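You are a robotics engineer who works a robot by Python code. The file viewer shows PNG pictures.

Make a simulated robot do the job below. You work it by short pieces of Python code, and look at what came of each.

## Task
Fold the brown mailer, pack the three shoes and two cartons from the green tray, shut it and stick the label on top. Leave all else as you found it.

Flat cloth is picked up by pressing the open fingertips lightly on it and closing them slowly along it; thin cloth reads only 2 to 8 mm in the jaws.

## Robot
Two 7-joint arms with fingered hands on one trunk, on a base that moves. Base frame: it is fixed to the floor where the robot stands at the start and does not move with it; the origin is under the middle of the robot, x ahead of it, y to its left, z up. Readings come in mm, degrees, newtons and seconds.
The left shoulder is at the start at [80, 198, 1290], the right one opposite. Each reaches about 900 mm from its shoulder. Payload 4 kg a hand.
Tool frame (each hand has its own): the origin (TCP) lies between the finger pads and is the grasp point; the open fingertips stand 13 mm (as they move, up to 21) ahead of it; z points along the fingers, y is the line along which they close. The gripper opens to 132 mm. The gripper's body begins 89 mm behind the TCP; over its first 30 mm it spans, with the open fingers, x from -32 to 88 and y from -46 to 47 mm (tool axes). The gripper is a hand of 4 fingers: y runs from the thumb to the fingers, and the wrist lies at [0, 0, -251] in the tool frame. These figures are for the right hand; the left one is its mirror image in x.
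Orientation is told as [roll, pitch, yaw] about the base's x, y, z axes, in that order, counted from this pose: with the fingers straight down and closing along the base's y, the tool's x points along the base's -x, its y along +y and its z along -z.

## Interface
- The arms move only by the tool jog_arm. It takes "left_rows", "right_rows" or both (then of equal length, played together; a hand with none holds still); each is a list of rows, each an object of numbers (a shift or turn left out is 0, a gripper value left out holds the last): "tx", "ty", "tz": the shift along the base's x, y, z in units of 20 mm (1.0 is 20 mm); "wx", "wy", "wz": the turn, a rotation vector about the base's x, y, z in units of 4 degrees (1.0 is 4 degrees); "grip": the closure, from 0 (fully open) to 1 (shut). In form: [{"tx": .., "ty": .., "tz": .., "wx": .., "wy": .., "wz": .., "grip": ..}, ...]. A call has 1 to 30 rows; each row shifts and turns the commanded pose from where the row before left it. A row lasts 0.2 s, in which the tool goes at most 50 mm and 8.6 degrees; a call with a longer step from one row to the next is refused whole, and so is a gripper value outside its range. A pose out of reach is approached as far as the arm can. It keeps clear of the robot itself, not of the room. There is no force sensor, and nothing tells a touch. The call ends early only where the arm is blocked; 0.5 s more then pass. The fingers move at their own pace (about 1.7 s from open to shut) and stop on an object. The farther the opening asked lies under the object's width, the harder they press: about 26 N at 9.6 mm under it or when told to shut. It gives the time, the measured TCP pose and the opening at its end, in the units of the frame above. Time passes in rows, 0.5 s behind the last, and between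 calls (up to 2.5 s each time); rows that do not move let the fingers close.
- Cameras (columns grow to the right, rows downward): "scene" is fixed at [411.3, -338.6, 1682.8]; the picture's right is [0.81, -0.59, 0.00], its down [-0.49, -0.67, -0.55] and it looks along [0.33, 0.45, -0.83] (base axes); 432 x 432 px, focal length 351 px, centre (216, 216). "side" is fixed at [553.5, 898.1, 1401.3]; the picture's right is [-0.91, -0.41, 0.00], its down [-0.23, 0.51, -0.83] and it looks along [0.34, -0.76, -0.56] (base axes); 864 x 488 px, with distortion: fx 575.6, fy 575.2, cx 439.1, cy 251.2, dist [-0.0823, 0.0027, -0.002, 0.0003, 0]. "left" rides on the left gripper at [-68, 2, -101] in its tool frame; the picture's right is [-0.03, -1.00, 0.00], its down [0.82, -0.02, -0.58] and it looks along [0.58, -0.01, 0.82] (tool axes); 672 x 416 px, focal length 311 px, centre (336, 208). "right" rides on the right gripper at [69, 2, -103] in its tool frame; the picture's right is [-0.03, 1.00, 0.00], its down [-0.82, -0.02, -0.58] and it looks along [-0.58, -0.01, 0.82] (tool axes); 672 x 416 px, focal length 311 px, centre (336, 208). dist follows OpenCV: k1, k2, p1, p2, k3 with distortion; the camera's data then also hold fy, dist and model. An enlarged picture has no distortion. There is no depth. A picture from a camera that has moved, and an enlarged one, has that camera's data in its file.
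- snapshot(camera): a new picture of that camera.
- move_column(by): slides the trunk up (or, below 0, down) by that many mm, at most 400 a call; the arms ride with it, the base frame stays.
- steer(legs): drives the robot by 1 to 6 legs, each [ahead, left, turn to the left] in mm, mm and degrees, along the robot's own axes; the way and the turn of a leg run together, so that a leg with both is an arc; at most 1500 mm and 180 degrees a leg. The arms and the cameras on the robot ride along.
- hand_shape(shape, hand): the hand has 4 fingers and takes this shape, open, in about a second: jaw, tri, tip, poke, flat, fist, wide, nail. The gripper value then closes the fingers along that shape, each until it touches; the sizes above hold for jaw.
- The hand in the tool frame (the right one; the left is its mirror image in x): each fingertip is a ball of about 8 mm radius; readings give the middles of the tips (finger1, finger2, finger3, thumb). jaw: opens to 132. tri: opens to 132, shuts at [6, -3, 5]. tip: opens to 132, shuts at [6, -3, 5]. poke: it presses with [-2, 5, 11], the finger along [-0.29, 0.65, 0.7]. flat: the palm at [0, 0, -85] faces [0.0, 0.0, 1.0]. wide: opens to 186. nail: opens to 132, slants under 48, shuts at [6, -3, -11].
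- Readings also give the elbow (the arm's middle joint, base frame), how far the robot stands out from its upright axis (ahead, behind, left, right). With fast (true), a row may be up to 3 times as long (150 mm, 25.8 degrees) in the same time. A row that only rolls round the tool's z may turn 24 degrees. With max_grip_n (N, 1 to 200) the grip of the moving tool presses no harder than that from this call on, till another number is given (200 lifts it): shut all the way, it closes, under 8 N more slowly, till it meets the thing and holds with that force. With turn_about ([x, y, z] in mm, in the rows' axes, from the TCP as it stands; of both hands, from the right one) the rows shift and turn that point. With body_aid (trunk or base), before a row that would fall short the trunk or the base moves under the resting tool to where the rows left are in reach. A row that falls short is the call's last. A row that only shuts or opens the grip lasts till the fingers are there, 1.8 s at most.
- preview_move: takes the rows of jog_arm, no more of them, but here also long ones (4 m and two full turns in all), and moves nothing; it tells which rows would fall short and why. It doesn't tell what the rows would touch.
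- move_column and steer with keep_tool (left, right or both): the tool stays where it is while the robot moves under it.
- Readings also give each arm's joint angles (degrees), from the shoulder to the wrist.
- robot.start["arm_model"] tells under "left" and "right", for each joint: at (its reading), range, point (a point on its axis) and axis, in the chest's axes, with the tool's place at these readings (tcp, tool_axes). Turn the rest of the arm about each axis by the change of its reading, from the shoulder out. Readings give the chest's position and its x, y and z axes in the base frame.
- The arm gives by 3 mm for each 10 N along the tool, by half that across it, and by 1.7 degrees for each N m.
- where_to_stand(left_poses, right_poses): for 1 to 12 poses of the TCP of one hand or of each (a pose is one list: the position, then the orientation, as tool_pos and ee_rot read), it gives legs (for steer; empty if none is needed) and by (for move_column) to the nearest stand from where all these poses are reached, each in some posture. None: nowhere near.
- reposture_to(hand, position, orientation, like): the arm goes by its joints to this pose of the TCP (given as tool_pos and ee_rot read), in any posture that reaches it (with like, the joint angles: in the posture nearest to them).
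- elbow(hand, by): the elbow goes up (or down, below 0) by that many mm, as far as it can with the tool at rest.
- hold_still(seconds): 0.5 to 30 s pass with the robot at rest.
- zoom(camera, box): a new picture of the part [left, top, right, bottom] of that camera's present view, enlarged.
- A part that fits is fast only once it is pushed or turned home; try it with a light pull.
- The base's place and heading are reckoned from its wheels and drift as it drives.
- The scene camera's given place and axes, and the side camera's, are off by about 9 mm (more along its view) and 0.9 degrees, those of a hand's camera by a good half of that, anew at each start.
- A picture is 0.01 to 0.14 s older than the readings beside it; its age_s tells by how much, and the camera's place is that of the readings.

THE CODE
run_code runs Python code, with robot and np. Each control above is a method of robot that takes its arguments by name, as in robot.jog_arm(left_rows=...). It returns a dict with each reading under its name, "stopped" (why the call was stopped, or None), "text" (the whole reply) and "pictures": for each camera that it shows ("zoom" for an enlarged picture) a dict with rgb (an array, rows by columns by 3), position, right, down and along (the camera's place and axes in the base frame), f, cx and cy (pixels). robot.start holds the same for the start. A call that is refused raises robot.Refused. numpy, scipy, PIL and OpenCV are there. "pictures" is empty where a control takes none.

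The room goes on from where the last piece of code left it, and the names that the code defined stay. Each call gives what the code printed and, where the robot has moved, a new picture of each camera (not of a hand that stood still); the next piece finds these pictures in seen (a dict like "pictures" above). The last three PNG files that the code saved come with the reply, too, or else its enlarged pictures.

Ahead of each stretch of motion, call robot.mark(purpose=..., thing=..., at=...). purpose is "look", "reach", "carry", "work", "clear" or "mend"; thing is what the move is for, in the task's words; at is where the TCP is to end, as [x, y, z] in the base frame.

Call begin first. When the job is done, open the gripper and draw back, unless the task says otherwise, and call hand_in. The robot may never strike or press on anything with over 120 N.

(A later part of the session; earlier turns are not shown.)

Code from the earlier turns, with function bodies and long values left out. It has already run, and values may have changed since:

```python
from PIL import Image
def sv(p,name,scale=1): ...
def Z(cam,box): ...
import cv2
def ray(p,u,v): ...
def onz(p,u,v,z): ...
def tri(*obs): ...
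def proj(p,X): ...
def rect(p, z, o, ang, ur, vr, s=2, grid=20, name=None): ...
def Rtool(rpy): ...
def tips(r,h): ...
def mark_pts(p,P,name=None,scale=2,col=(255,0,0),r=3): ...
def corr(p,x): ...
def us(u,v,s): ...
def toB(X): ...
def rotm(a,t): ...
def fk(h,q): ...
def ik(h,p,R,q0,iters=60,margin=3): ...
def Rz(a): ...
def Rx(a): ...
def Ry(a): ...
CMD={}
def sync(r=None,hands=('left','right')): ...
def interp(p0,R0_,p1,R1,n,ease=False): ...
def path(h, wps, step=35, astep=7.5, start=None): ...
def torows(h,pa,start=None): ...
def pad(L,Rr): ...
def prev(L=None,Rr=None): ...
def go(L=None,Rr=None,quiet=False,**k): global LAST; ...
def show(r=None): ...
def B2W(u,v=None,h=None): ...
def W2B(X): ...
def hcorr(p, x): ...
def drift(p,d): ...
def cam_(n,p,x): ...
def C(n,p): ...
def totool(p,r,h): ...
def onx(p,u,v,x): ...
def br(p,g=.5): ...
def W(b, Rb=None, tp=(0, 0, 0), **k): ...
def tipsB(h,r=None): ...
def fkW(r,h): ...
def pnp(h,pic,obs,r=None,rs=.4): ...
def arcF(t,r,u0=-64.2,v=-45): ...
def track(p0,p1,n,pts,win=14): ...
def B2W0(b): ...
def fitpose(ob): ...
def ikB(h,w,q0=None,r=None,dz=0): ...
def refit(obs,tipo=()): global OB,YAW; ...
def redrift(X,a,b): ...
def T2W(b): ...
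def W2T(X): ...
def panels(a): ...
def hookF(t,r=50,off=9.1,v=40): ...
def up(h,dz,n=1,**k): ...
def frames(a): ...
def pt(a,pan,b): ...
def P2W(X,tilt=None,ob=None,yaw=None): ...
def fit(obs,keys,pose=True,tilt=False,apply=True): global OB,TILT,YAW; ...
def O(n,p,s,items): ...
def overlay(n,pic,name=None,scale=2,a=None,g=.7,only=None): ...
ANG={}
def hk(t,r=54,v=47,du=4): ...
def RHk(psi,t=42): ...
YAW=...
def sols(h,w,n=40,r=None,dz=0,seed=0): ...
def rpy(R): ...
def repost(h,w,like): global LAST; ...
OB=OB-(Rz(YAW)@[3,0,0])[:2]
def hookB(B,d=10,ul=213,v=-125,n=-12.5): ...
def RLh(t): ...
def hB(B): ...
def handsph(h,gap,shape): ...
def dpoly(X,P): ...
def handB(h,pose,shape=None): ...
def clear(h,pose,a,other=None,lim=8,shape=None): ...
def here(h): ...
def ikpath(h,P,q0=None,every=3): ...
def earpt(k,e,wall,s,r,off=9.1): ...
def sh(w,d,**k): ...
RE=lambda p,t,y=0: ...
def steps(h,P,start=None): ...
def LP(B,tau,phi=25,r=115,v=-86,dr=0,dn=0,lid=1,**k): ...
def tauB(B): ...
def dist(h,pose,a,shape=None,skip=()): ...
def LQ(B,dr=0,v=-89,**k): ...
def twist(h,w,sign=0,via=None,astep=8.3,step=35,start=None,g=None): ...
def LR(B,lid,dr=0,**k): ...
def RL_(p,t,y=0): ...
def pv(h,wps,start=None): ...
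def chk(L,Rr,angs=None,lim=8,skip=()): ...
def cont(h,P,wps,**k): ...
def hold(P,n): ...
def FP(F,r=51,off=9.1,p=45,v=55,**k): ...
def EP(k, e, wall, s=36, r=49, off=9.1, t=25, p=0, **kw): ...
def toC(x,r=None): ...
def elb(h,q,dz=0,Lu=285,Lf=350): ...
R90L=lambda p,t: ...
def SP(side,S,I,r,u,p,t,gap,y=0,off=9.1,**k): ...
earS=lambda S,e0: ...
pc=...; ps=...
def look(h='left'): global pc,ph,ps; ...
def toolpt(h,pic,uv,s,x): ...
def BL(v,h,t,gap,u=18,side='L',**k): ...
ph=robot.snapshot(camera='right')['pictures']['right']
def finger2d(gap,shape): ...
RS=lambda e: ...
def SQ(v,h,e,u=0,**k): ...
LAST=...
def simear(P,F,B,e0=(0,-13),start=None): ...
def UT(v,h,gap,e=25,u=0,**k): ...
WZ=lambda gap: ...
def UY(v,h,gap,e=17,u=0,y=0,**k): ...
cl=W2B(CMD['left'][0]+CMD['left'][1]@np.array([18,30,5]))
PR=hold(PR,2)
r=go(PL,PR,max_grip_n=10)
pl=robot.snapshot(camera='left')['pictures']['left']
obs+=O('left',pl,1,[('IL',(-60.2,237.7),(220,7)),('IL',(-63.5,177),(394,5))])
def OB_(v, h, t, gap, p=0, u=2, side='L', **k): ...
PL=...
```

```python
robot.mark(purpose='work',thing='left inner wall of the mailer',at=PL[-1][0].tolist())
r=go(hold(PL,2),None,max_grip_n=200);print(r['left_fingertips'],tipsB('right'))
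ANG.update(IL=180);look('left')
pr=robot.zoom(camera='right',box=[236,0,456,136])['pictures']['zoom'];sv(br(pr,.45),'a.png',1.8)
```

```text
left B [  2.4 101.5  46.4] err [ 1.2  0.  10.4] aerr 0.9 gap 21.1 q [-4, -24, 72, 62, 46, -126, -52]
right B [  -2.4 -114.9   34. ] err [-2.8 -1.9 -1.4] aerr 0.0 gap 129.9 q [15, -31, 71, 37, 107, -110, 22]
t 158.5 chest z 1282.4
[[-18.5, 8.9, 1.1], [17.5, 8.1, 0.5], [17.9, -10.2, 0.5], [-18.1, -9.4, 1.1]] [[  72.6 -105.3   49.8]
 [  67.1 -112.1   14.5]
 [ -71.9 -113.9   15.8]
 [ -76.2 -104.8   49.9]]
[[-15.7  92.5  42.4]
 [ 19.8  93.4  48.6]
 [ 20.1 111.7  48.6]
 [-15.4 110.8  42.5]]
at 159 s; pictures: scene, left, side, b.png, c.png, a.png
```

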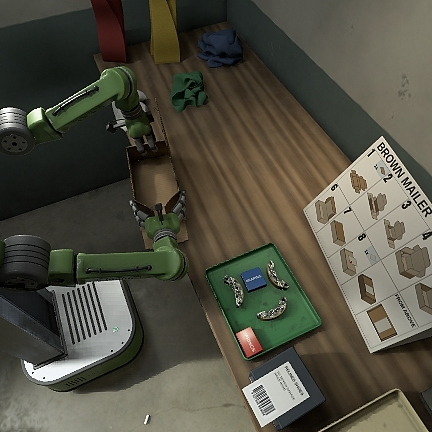

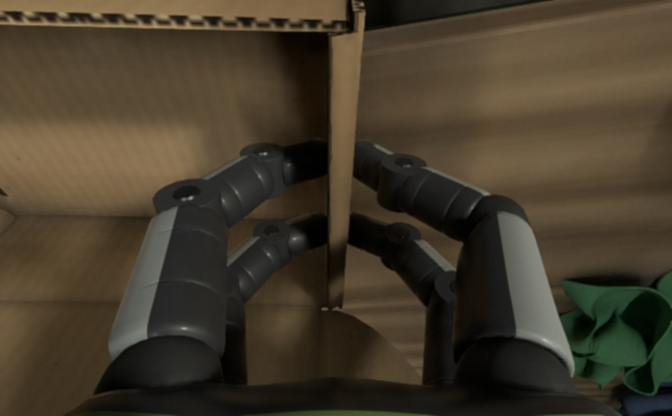

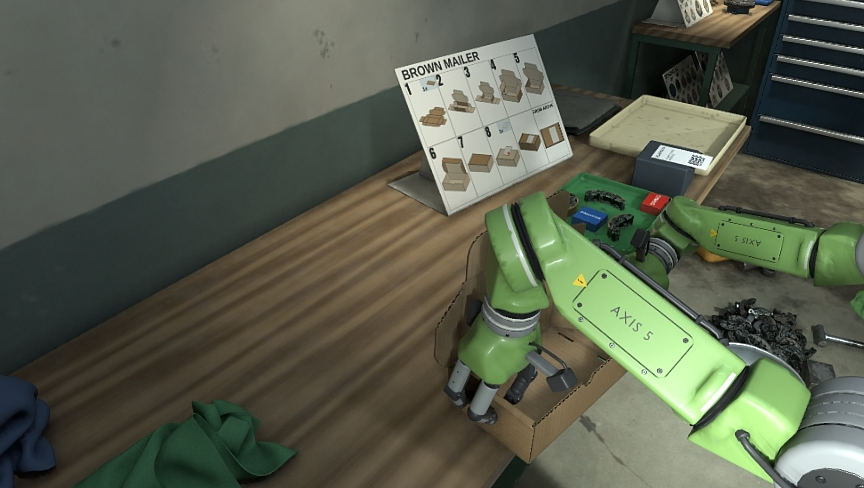

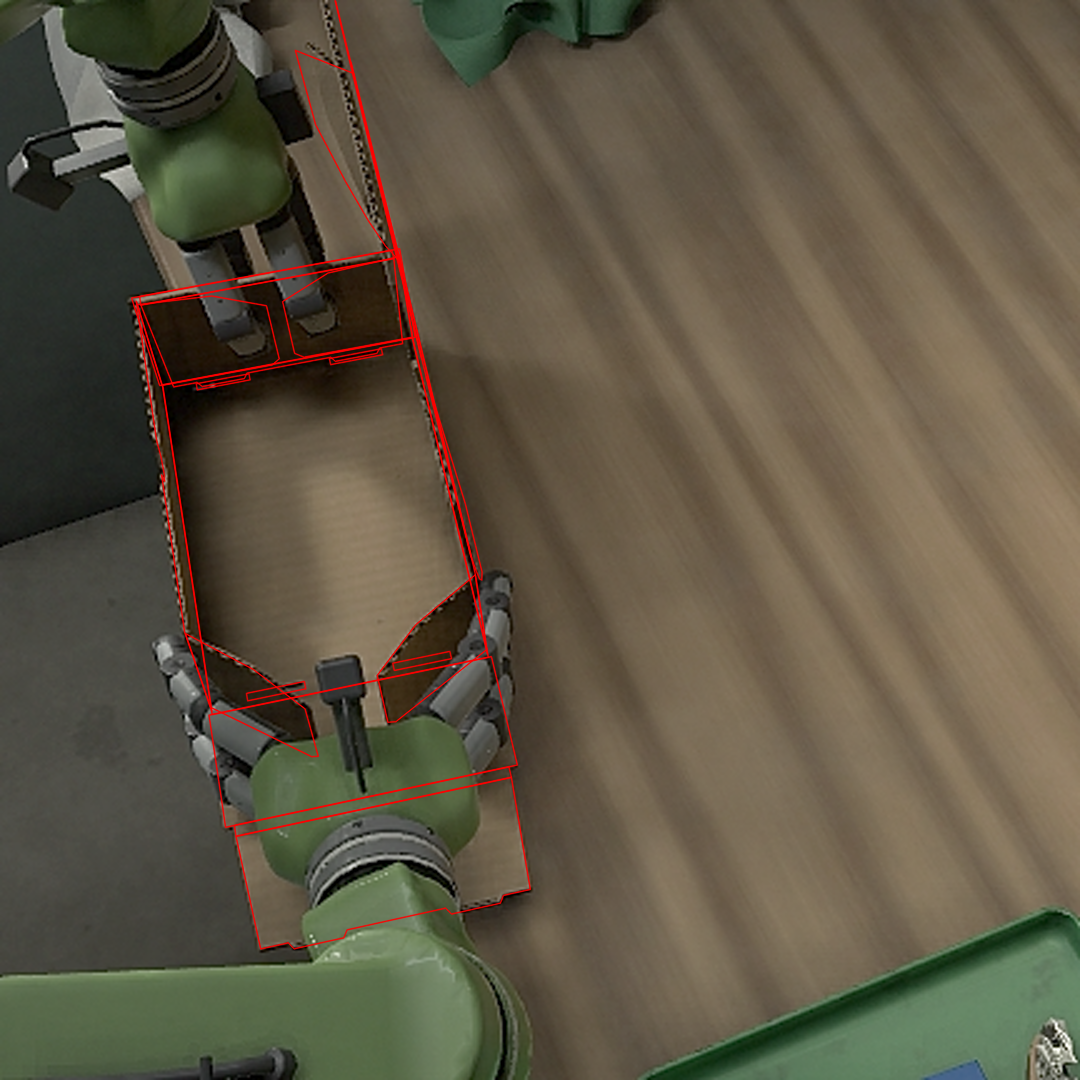

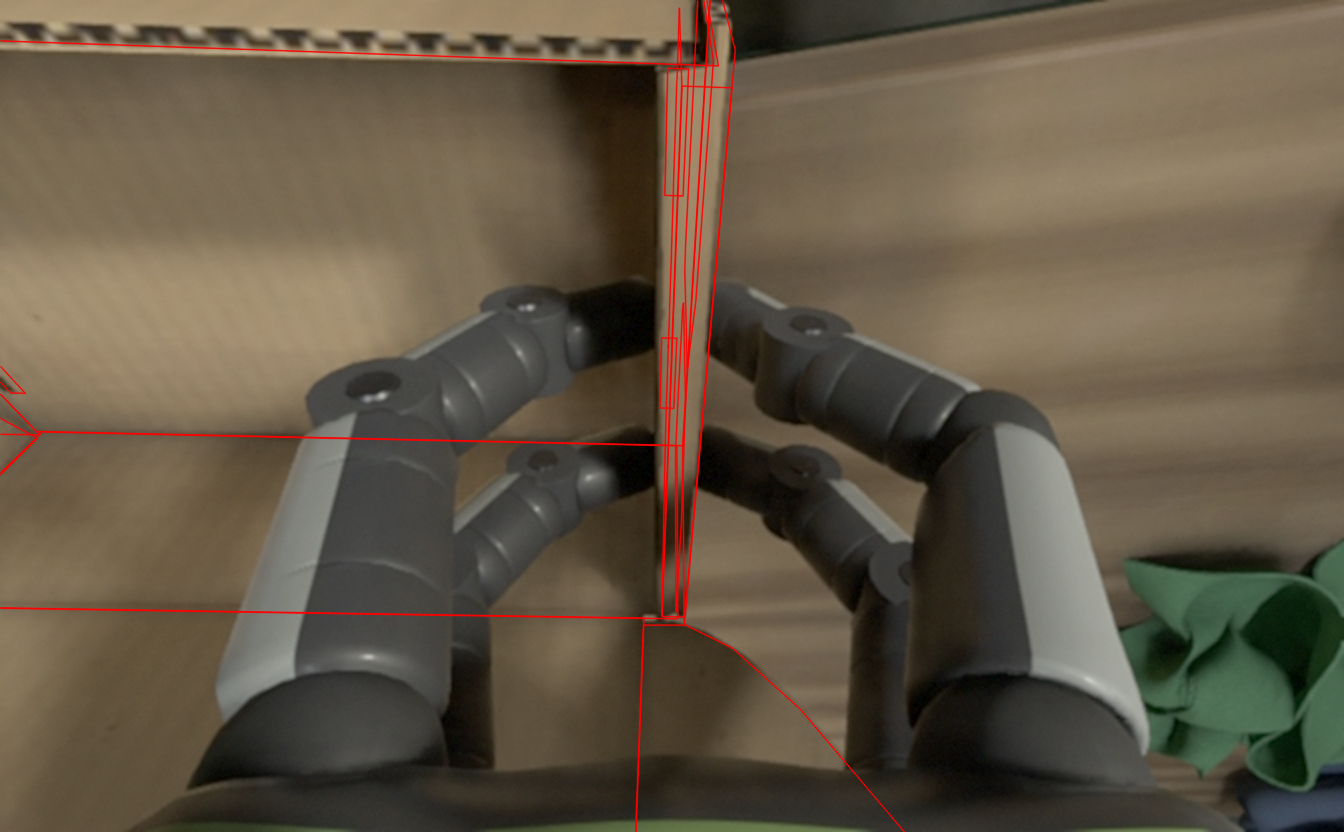

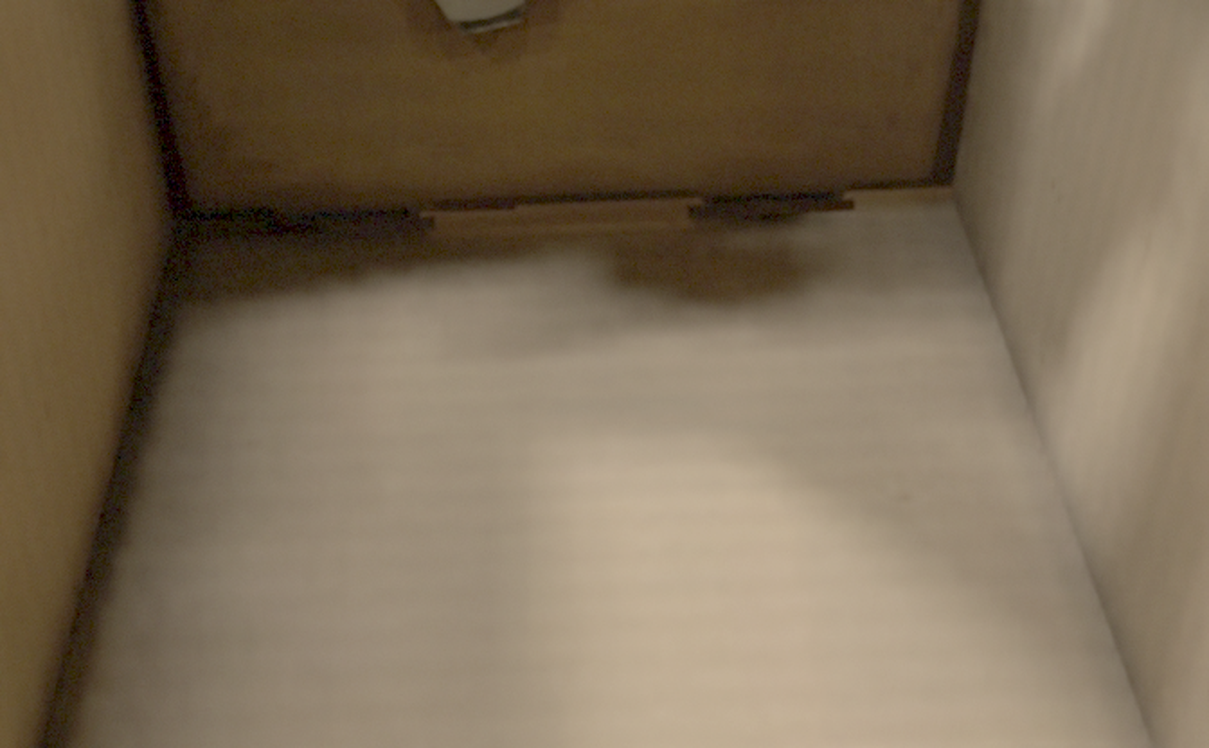

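```python
print(LAST['text']);print([k for k in LAST.keys()])
pr=robot.zoom(camera='right',box=[262,10,432,60])['pictures']['zoom'];print(pr['rgb'].shape)
im=pr['rgb'].astype(float);im=np.clip((im/110)**.6,0,1)*255;Image.fromarray(im.astype(np.uint8)).resize((int(im.shape[1]*1.9),int(im.shape[0]*1.9)),Image.LANCZOS).save('a.png')
p2=Z('scene',[120,110,180,170]);im=p2['rgb'].astype(float);im=np.clip((im/130)**.6,0,1)*255;Image.fromarray(im.astype(np.uint8)).resize((1000,1000),Image.LANCZOS).save('b.png')
p3=Z('side',[440,350,640,480]);sv(br(p3,.6),'c.png',1.5)
```

```text
time: 158.5
left_tool_pos: [715.4, 449.3, 866.2]
left_ee_rot: [0.0, 8.9, 157.2]
left_finger_gap: 21.1
left_shape: jaw
left_fingertips: [[-18.5, 8.9, 1.1], [17.5, 8.1, 0.5], [17.9, -10.2, 0.5], [-18.1, -9.4, 1.1]]
left_joint angles: [-4.3, -24.0, 72.2, 61.6, 45.5, -125.9, -51.7]
left_elbow: [393.3, 553.0, 1045.9]
right_tool_pos: [626.5, 252.0, 853.8]
right_ee_rot: [-0.1, 72.5, -113.0]
right_finger_gap: 129.9
right_shape: wide
right_fingertips: [[18.0, 75.0, 4.2], [-17.7, 69.5, 8.4], [-17.0, -69.5, 6.5], [18.2, -73.8, 4.9]]
right_joint angles: [15.2, -30.9, 71.1, 36.8, 107.3, -109.8, 21.8]
right_elbow: [279.5, 164.7, 1034.2]
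left joints allow a turn about the tool's z of: [130.0, -230.0]
trunk travel left (down, up): [-695.0, 145.0]
robot x, y, heading: [197.3, 396.1, -12.1]
stands out: [537.0, 275.0, 275.0, 339.0]
chest position: [195.7, 395.5, 1282.4]
chest axes: [[0.9776, -0.2106, 0.0006], [0.2106, 0.9776, 0.0013], [-0.0009, -0.0012, 1.0]]
['stopped', 'text', 'time', 'left_tool_pos', 'left_ee_rot', 'left_finger_gap', 'left_shape', 'left_fingertips', 'left_joint angles', 'left_elbow', 'right_tool_pos', 'right_ee_rot', 'right_finger_gap', 'right_shape', 'right_fingertips', 'right_joint angles', 'right_elbow', "left joints allow a turn about the tool's z of", 'trunk travel left (down, up)', 'robot x, y, heading', 'stands out', 'chest position', 'chest axes', 'pictures']
(416, 672, 3)
at 159 s; pictures: a.png, b.png, c.png
```

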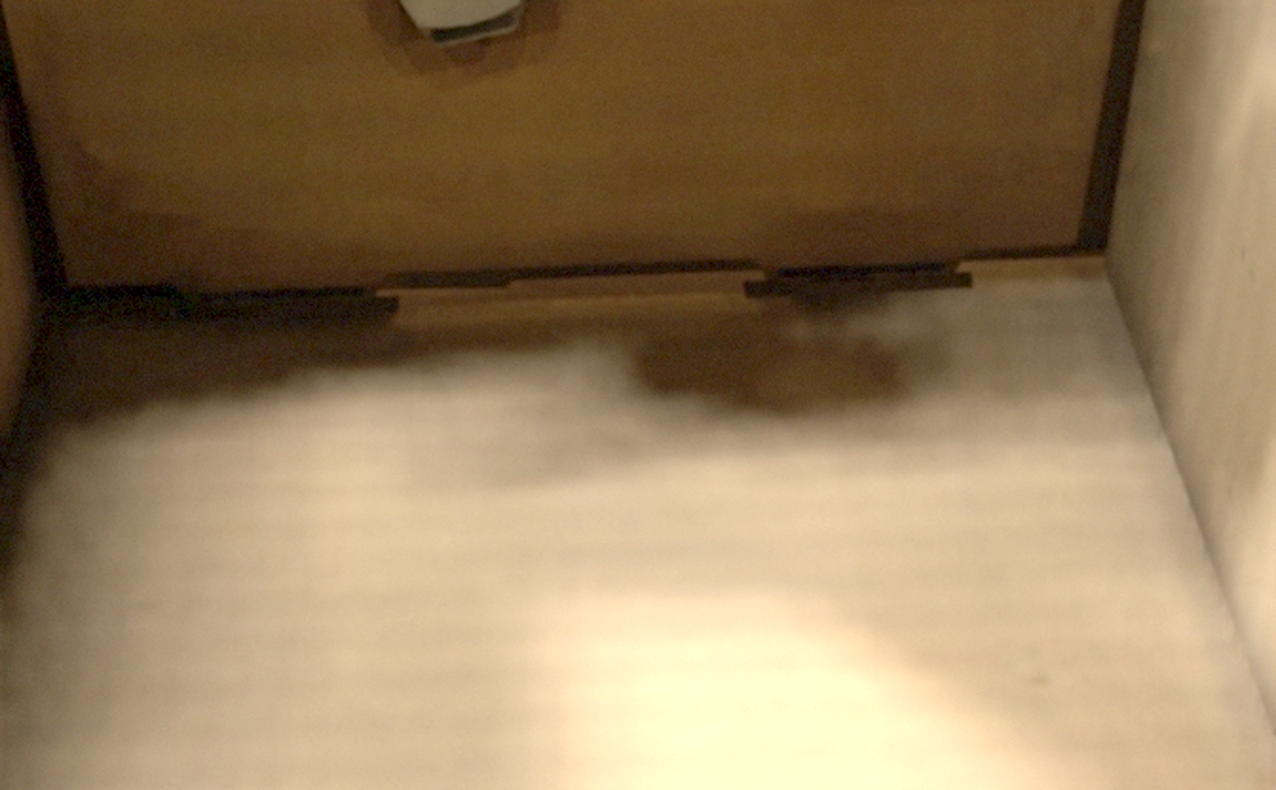

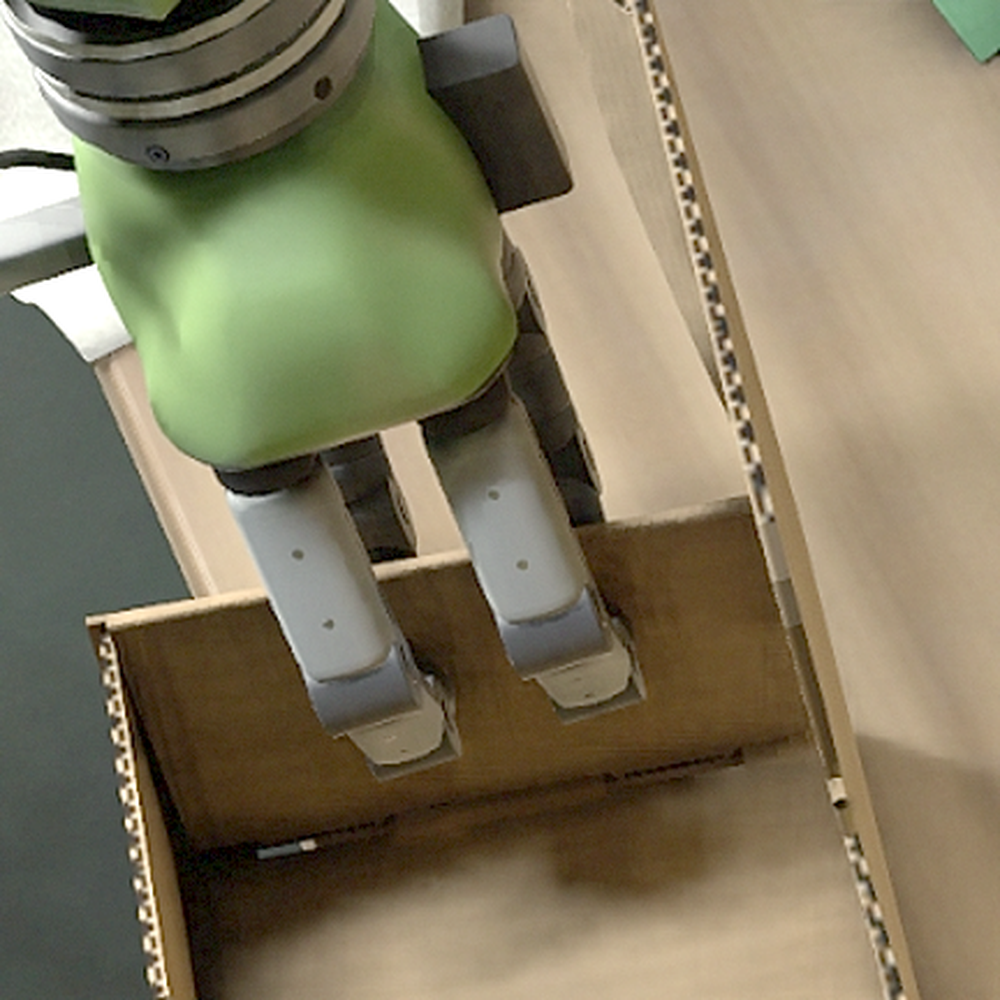

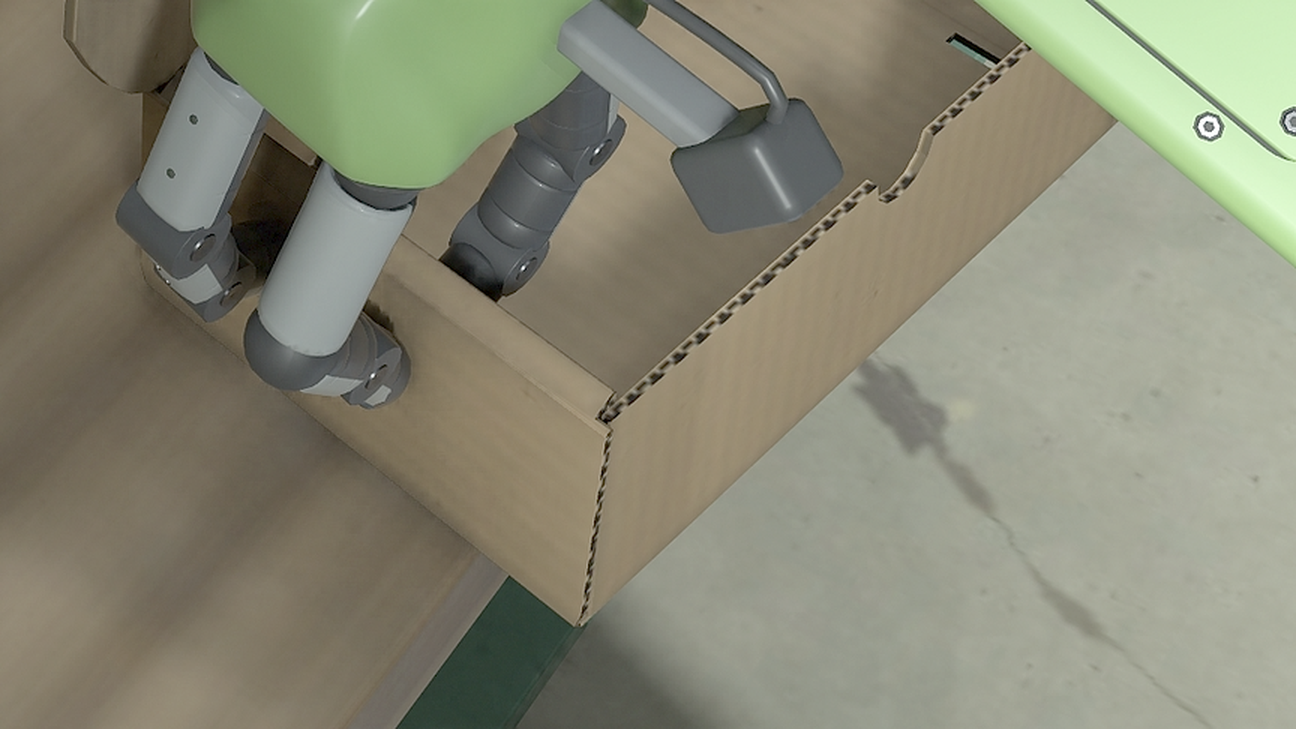

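```python
PL=path('left',[OB_(114,41,0,6,8,2,n=1),OB_(122,48,0,22,8,2,n=1),OB_(125,56,0,28,8,2,n=1)])
robot.mark(purpose='clear',thing='left inner wall of the mailer',at=PL[-1][0].tolist())
r=go(PL,None);print(r['left_fingertips'],tipsB('right'))
look('left')
pr=robot.zoom(camera='right',box=[262,10,432,60])['pictures']['zoom']
im=pr['rgb'].astype(float);im=np.clip((im/110)**.6,0,1)*255;Image.fromarray(im.astype(np.uint8)).resize((int(im.shape[1]*1.9),int(im.shape[0]*1.9)),Image.LANCZOS).save('a.png')
```

```text
left B [  2.1 103.6  59.3] err [ 1.   0.3 -1.7] aerr 0.2 gap 27.5 q [-4, -24, 75, 60, 48, -130, -50]
right B [  -0.2 -112.6   34.4] err [ 0.1 -0.7 -1. ] aerr 0.1 gap 129.6 q [15, -31, 71, 37, 107, -110, 22]
t 159.6 chest z 1283.3
[[-18.6, 14.4, 2.2], [17.4, 11.8, 1.3], [18.1, -14.3, 0.5], [-17.1, -14.6, 1.0]] [[  74.8 -103.2   50.3]
 [  64.5 -109.9   14.9]
 [ -67.1 -111.3   15.4]
 [ -73.8 -102.5   50.2]]
[[-16.   89.2  54.5]
 [ 19.5  91.9  60.5]
 [ 20.1 118.   61.3]
 [-14.7 118.2  55.8]]
at 160 s; pictures: scene, left, side, b.png, c.png, a.png
```

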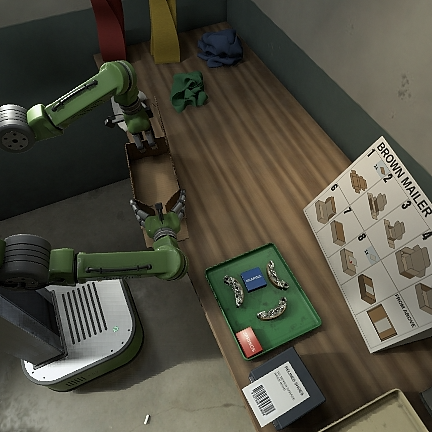

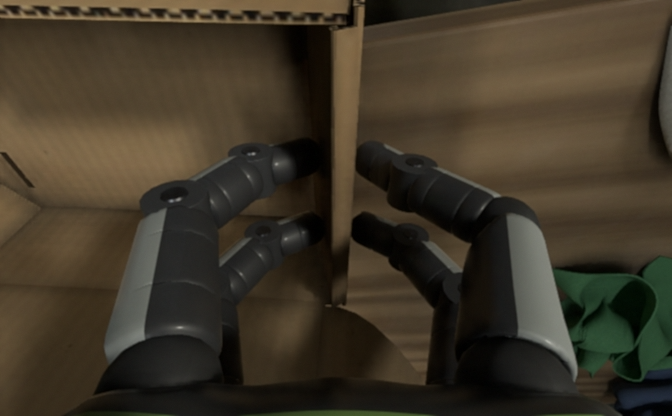

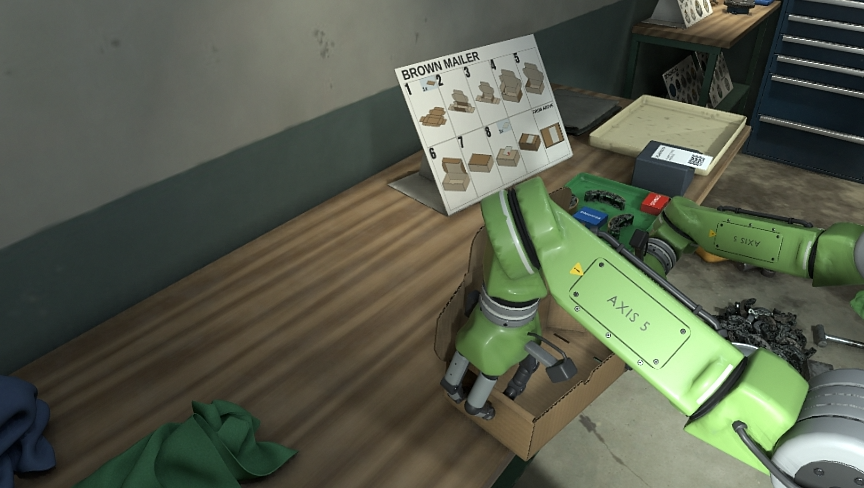

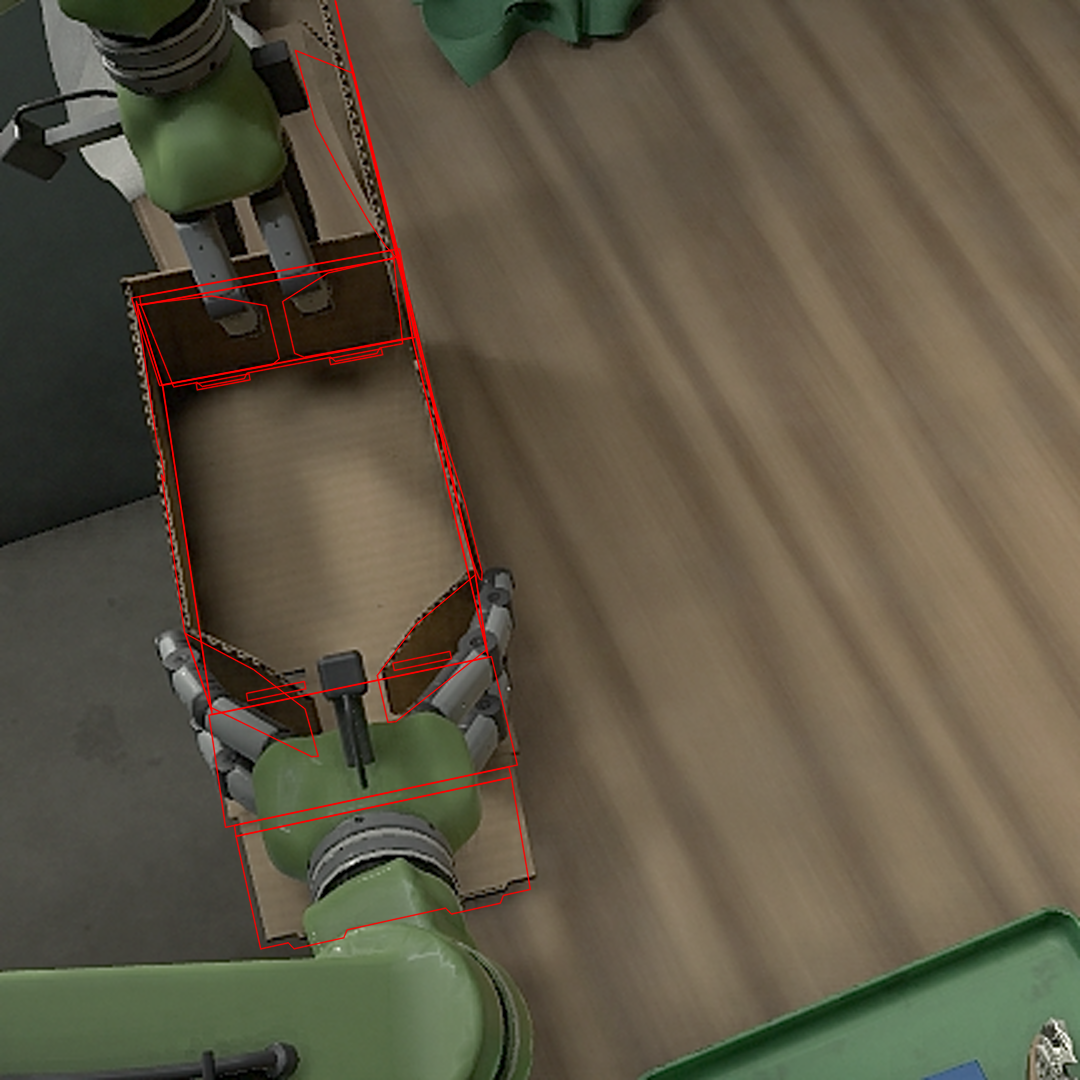

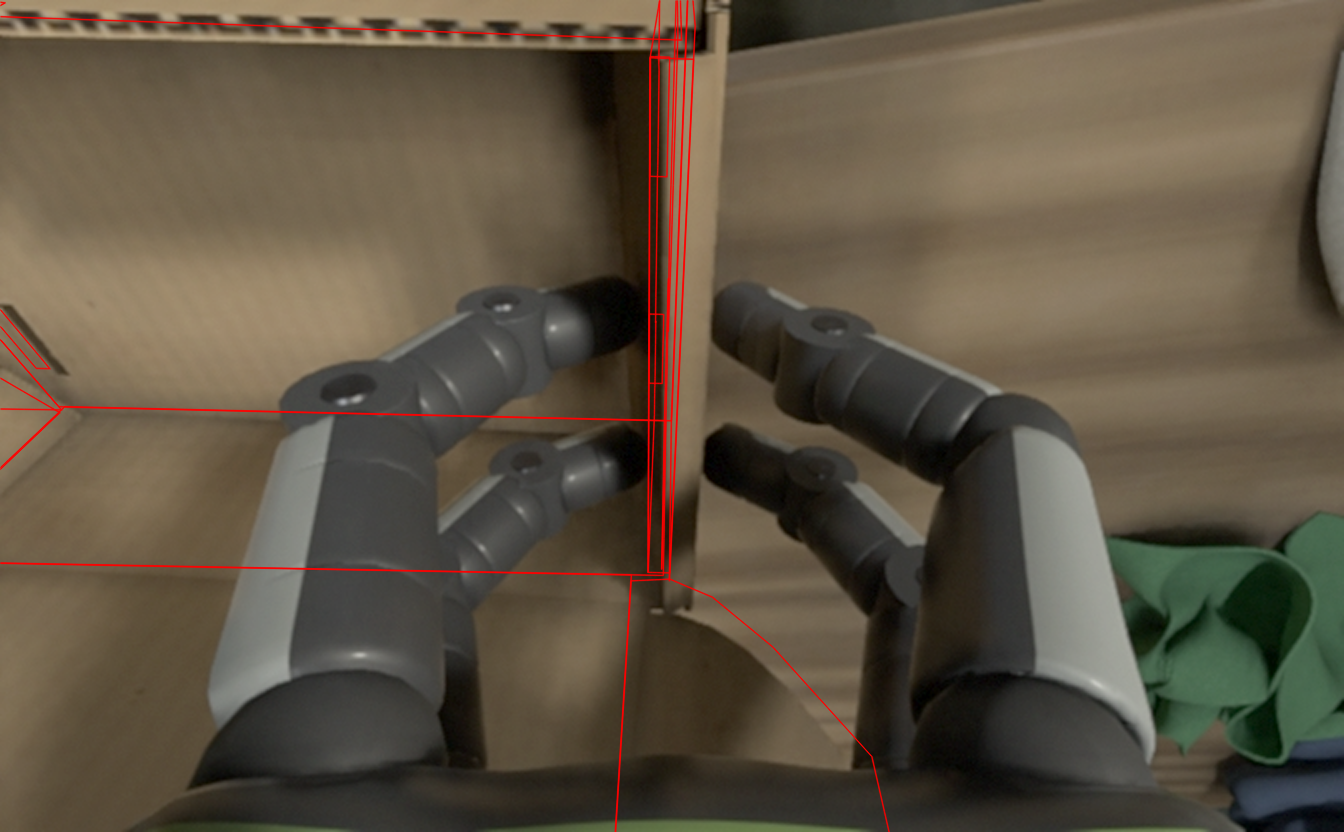

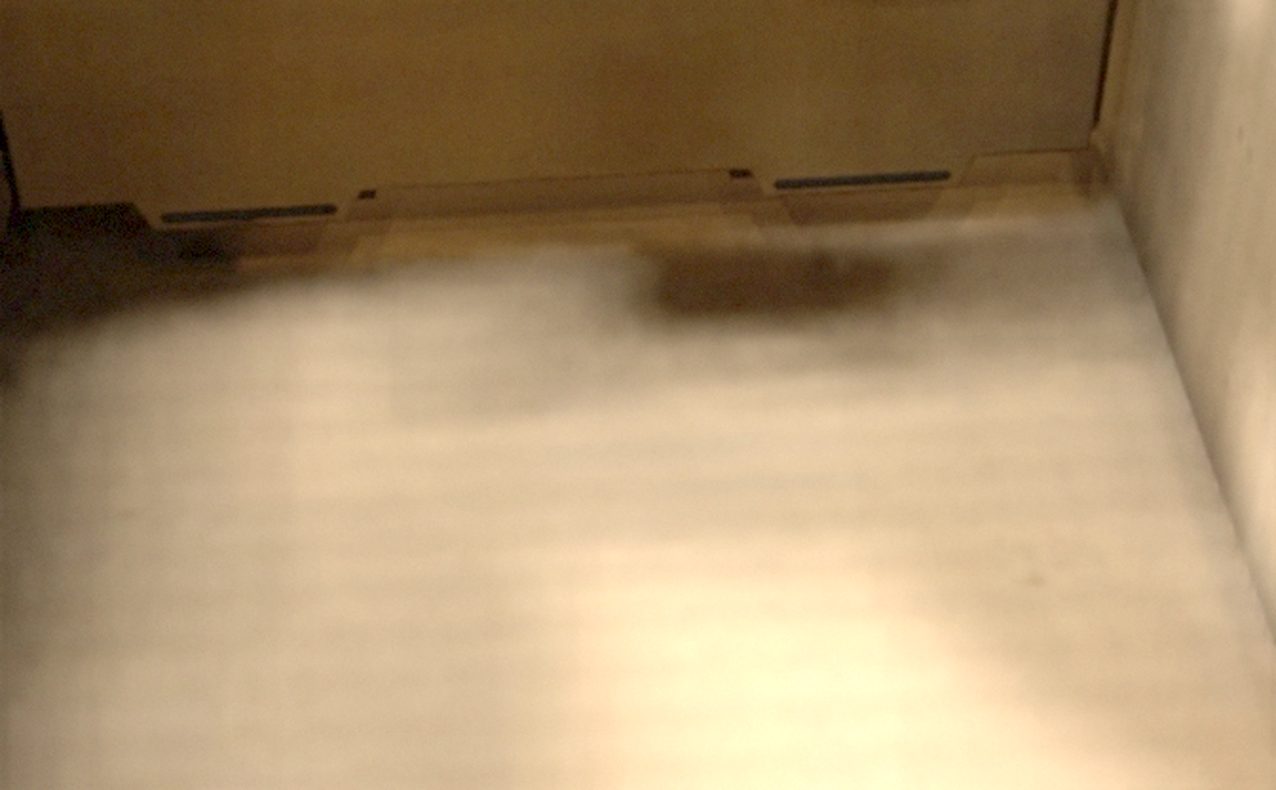

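```python
def CW(u,v,h,p,gap,side='L',t=0,**k):
    sg=1 if side=='L' else -1
    return W((u,sg*v,h),RL_(p,t) if side=='L' else RE(p,t),(0,0,5),g=float(np.clip(1-gap/132,0,1)),**k)
PL=path('left',[CW(3,102,48,8,31,n=1),CW(8,100,43,14,34,n=1),CW(15,99,40,21,34,n=1),CW(22,99,38,28,34,n=1),CW(29,99,37,35,34,n=1),CW(35,99,36,42,34,n=1),CW(39,99,35,49,34,n=1)])
steps('left',PL);chk(PL,None,lim=8,skip=('IL:ball','SL:ball','eFL:ball','eBL:ball','IL:dist','SL:dist'))
print([elb('left',p) for p in PL[::2]],ikpath('left',PL));print(pv('left',[dict(p=PL[-1][0],R=PL[-1][1])]))
# the hand's outline, from the fixed cameras
p3=Z('side',[430,290,620,430]);sv(br(p3,.6),'c.png',1.5)
c=C('side',p3);im=cv2.resize(br(p3,.6)['rgb'],None,fx=1.5,fy=1.5,interpolation=cv2.INTER_CUBIC);R=Rtool(LAST['left_ee_rot']);p=np.array(LAST['left_tool_pos'])
def dr(im,c,pts,s,col=(255,0,0)):
    q=(proj(c,np.array(pts))+.5)*s-.5;cv2.polylines(im,[(q*16).round().astype(np.int32)],False,col,1,cv2.LINE_AA,4)
dr(im,c,[p+R@np.array(x) for x in[(-32,-46,-89),(-32,46,-89),(32,46,-89),(32,-46,-89),(-32,-46,-89)]],1.5)
dr(im,c,[p+R@np.array(x) for x in[(-77,-10,-97),(-61,-10,-109),(-72,-10,-124),(-88,-10,-113),(-77,-10,-97)]],1.5,(255,255,0))
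Image.fromarray(im).save('c.png')
p4=Z('side',[560,190,720,310]);sv(br(p4,.6),'b.png',1.5)
```

```text
left 7 rows, max step 8 mm (row 0), 7.0 deg (row 5)
5 ['L SL:cam 8']
6 ['L B:ball+o 6', 'L SL:cam 6']
[[176, 191, -277], [128, 195, -289], [79, 198, -293], [35, 200, -289]] [(0, [-4, -24, 74, 60, 47, -128, -50], 0.1), (3, [-3, -34, 62, 82, 34, -99, -67], 0.0), (6, [-2, -39, 48, 94, 26, -63, -84], 0.0)]
every row is in reach
at 160 s; pictures: scene, side, c.png, b.png
```

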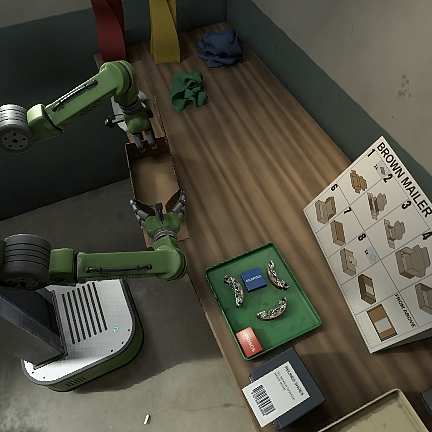

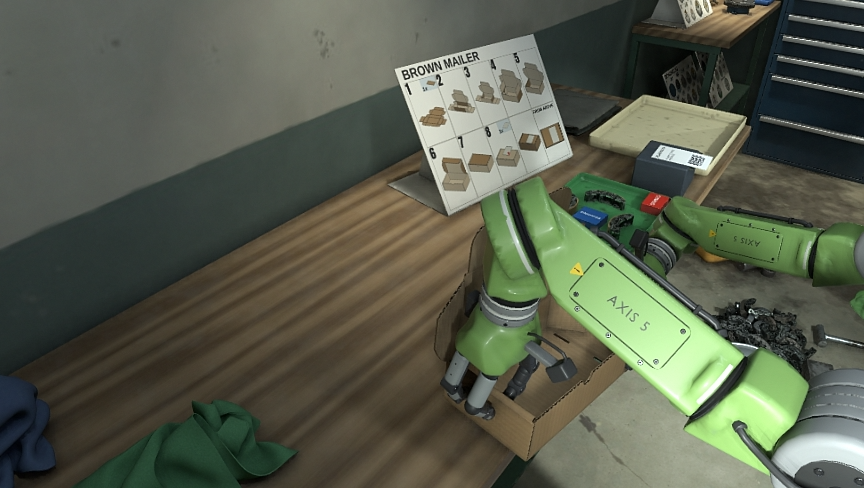

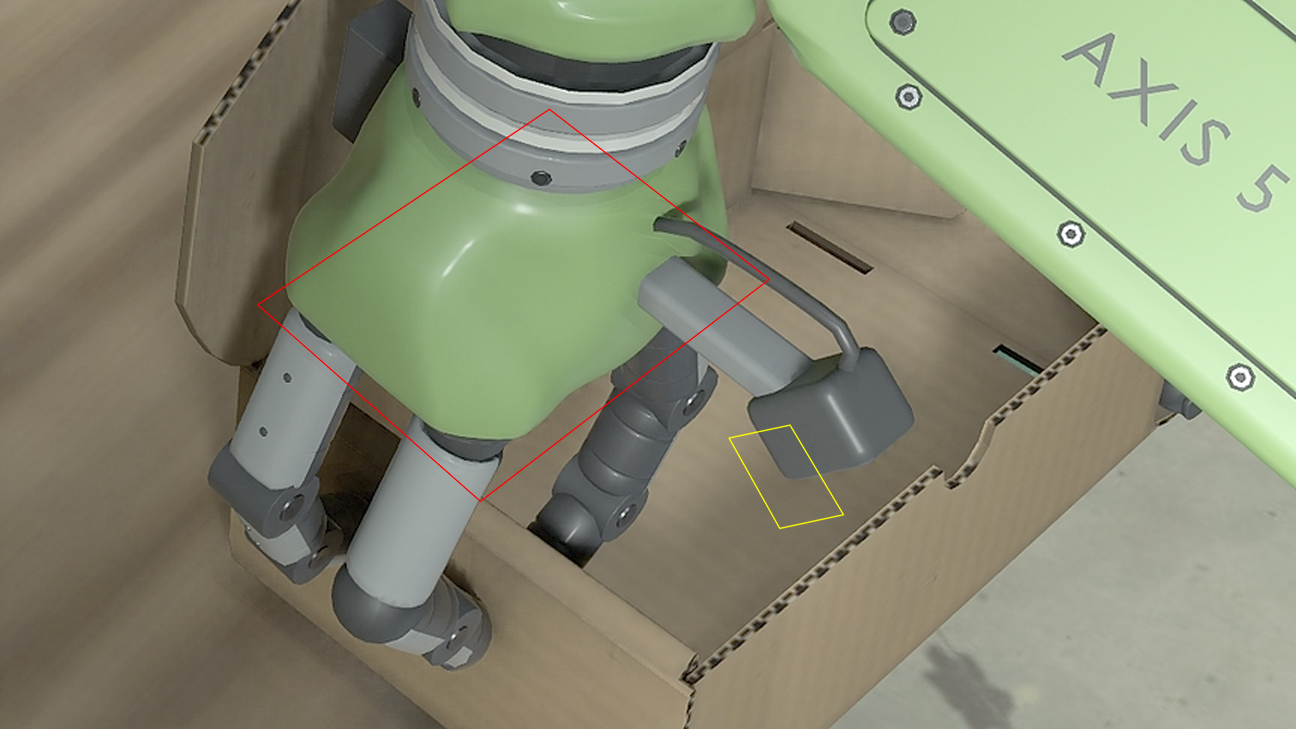

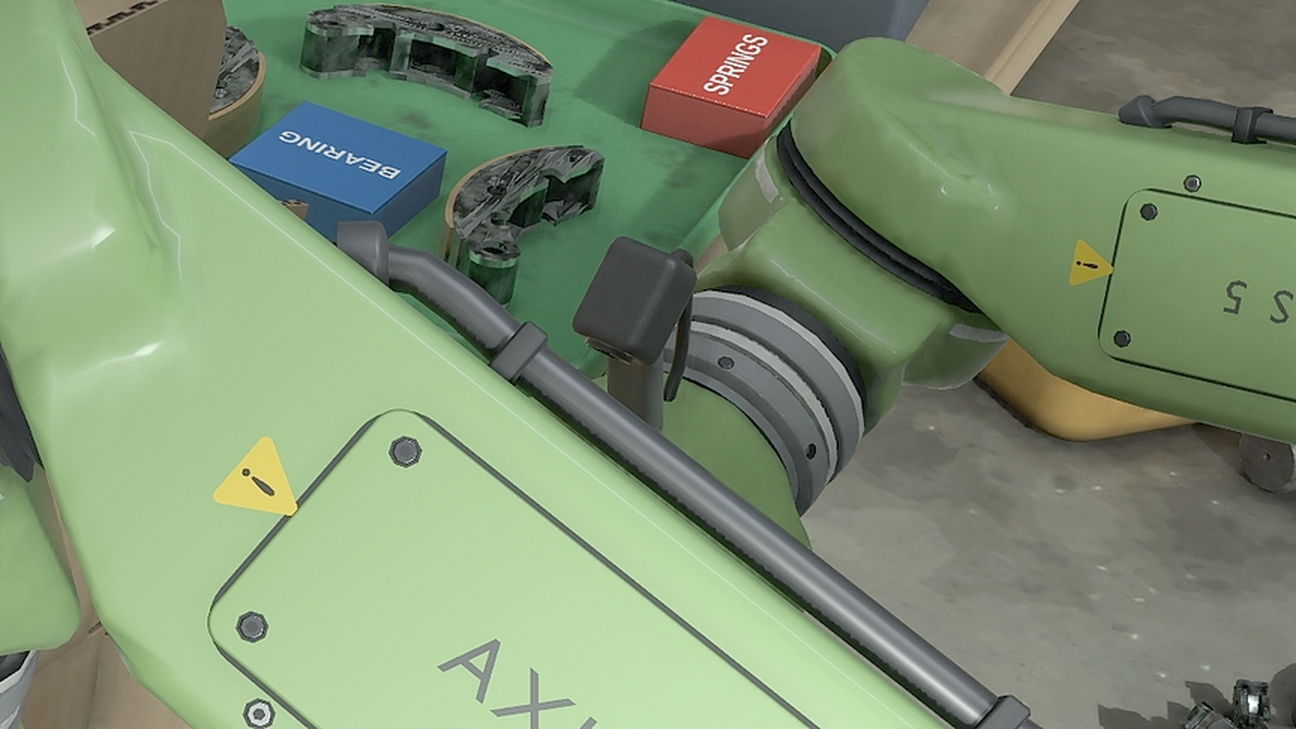

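```python
dT=T2W((8,-22,0))-T2W((0,0,0));print(dT)
base=[(3,102,48,8,31),(8,100,43,14,34),(15,99,40,21,34),(22,99,38,28,34),(29,99,37,35,34),(35,99,36,42,34),(39,99,35,49,34)]
fr=[0,.1,.3,.5,.7,.9,1]
wl=[];wr=[]
for b,f_ in zip(base,fr):
    w=CW(*b,n=1);w['p']=w['p']+dT*f_;wl.append(w);wr.append(dict(p=CMD['right'][0]+dT*f_,n=1))
PL=path('left',wl);PR=path('right',wr)
print([elb('left',p) for p in PL[::2]],steps('left',PL))
robot.mark(purpose='work',thing='left inner wall of the mailer',at=PL[-1][0].tolist())
r=go(PL,PR);OB=OB+dT[:2]+(Rz(YAW)@np.array([0,-5,0]))[:2];print(r['left_fingertips'],tipsB('right'))
look('left');ph=robot.snapshot(camera='right')['pictures']['right'];overlay('right',ph,'c.png',2)
```

```text
[  3.  -23.2   0. ]
left 7 rows, max step 11 mm (row 2), 7.0 deg (row 5)
[[176, 191, -277], [131, 193, -289], [85, 197, -293], [44, 202, -291]] True
left B [45.9 80.4 39.8] err [-0.4  1.9  1.5] aerr 0.4 gap 23.7 q [-6, -38, 50, 90, 21, -62, -79]
right B [  11.5 -133.3   33.3] err [-0.1 -1.1 -2.1] aerr 0.2 gap 115.6 q [18, -27, 70, 33, 108, -113, 21]
t 162.3 chest z 1287.4
[[-18.2, 19.7, 6.3], [17.7, 16.8, 5.1], [18.4, -19.2, 4.7], [-19.2, -21.1, 4.7]] [[  64.2  -97.7   49.7]
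 [  64.7 -107.2   14. ]
 [ -65.2 -108.6   14.6]
 [ -65.1  -97.8   48.7]]
[[ 26.7  86.   21.9]
 [ 49.5  88.7  49.7]
 [ 49.8 124.7  50.5]
 [ 25.  126.8  22.3]]
at 162 s; pictures: scene, right, left, side, a.png, b.png, c.png
```

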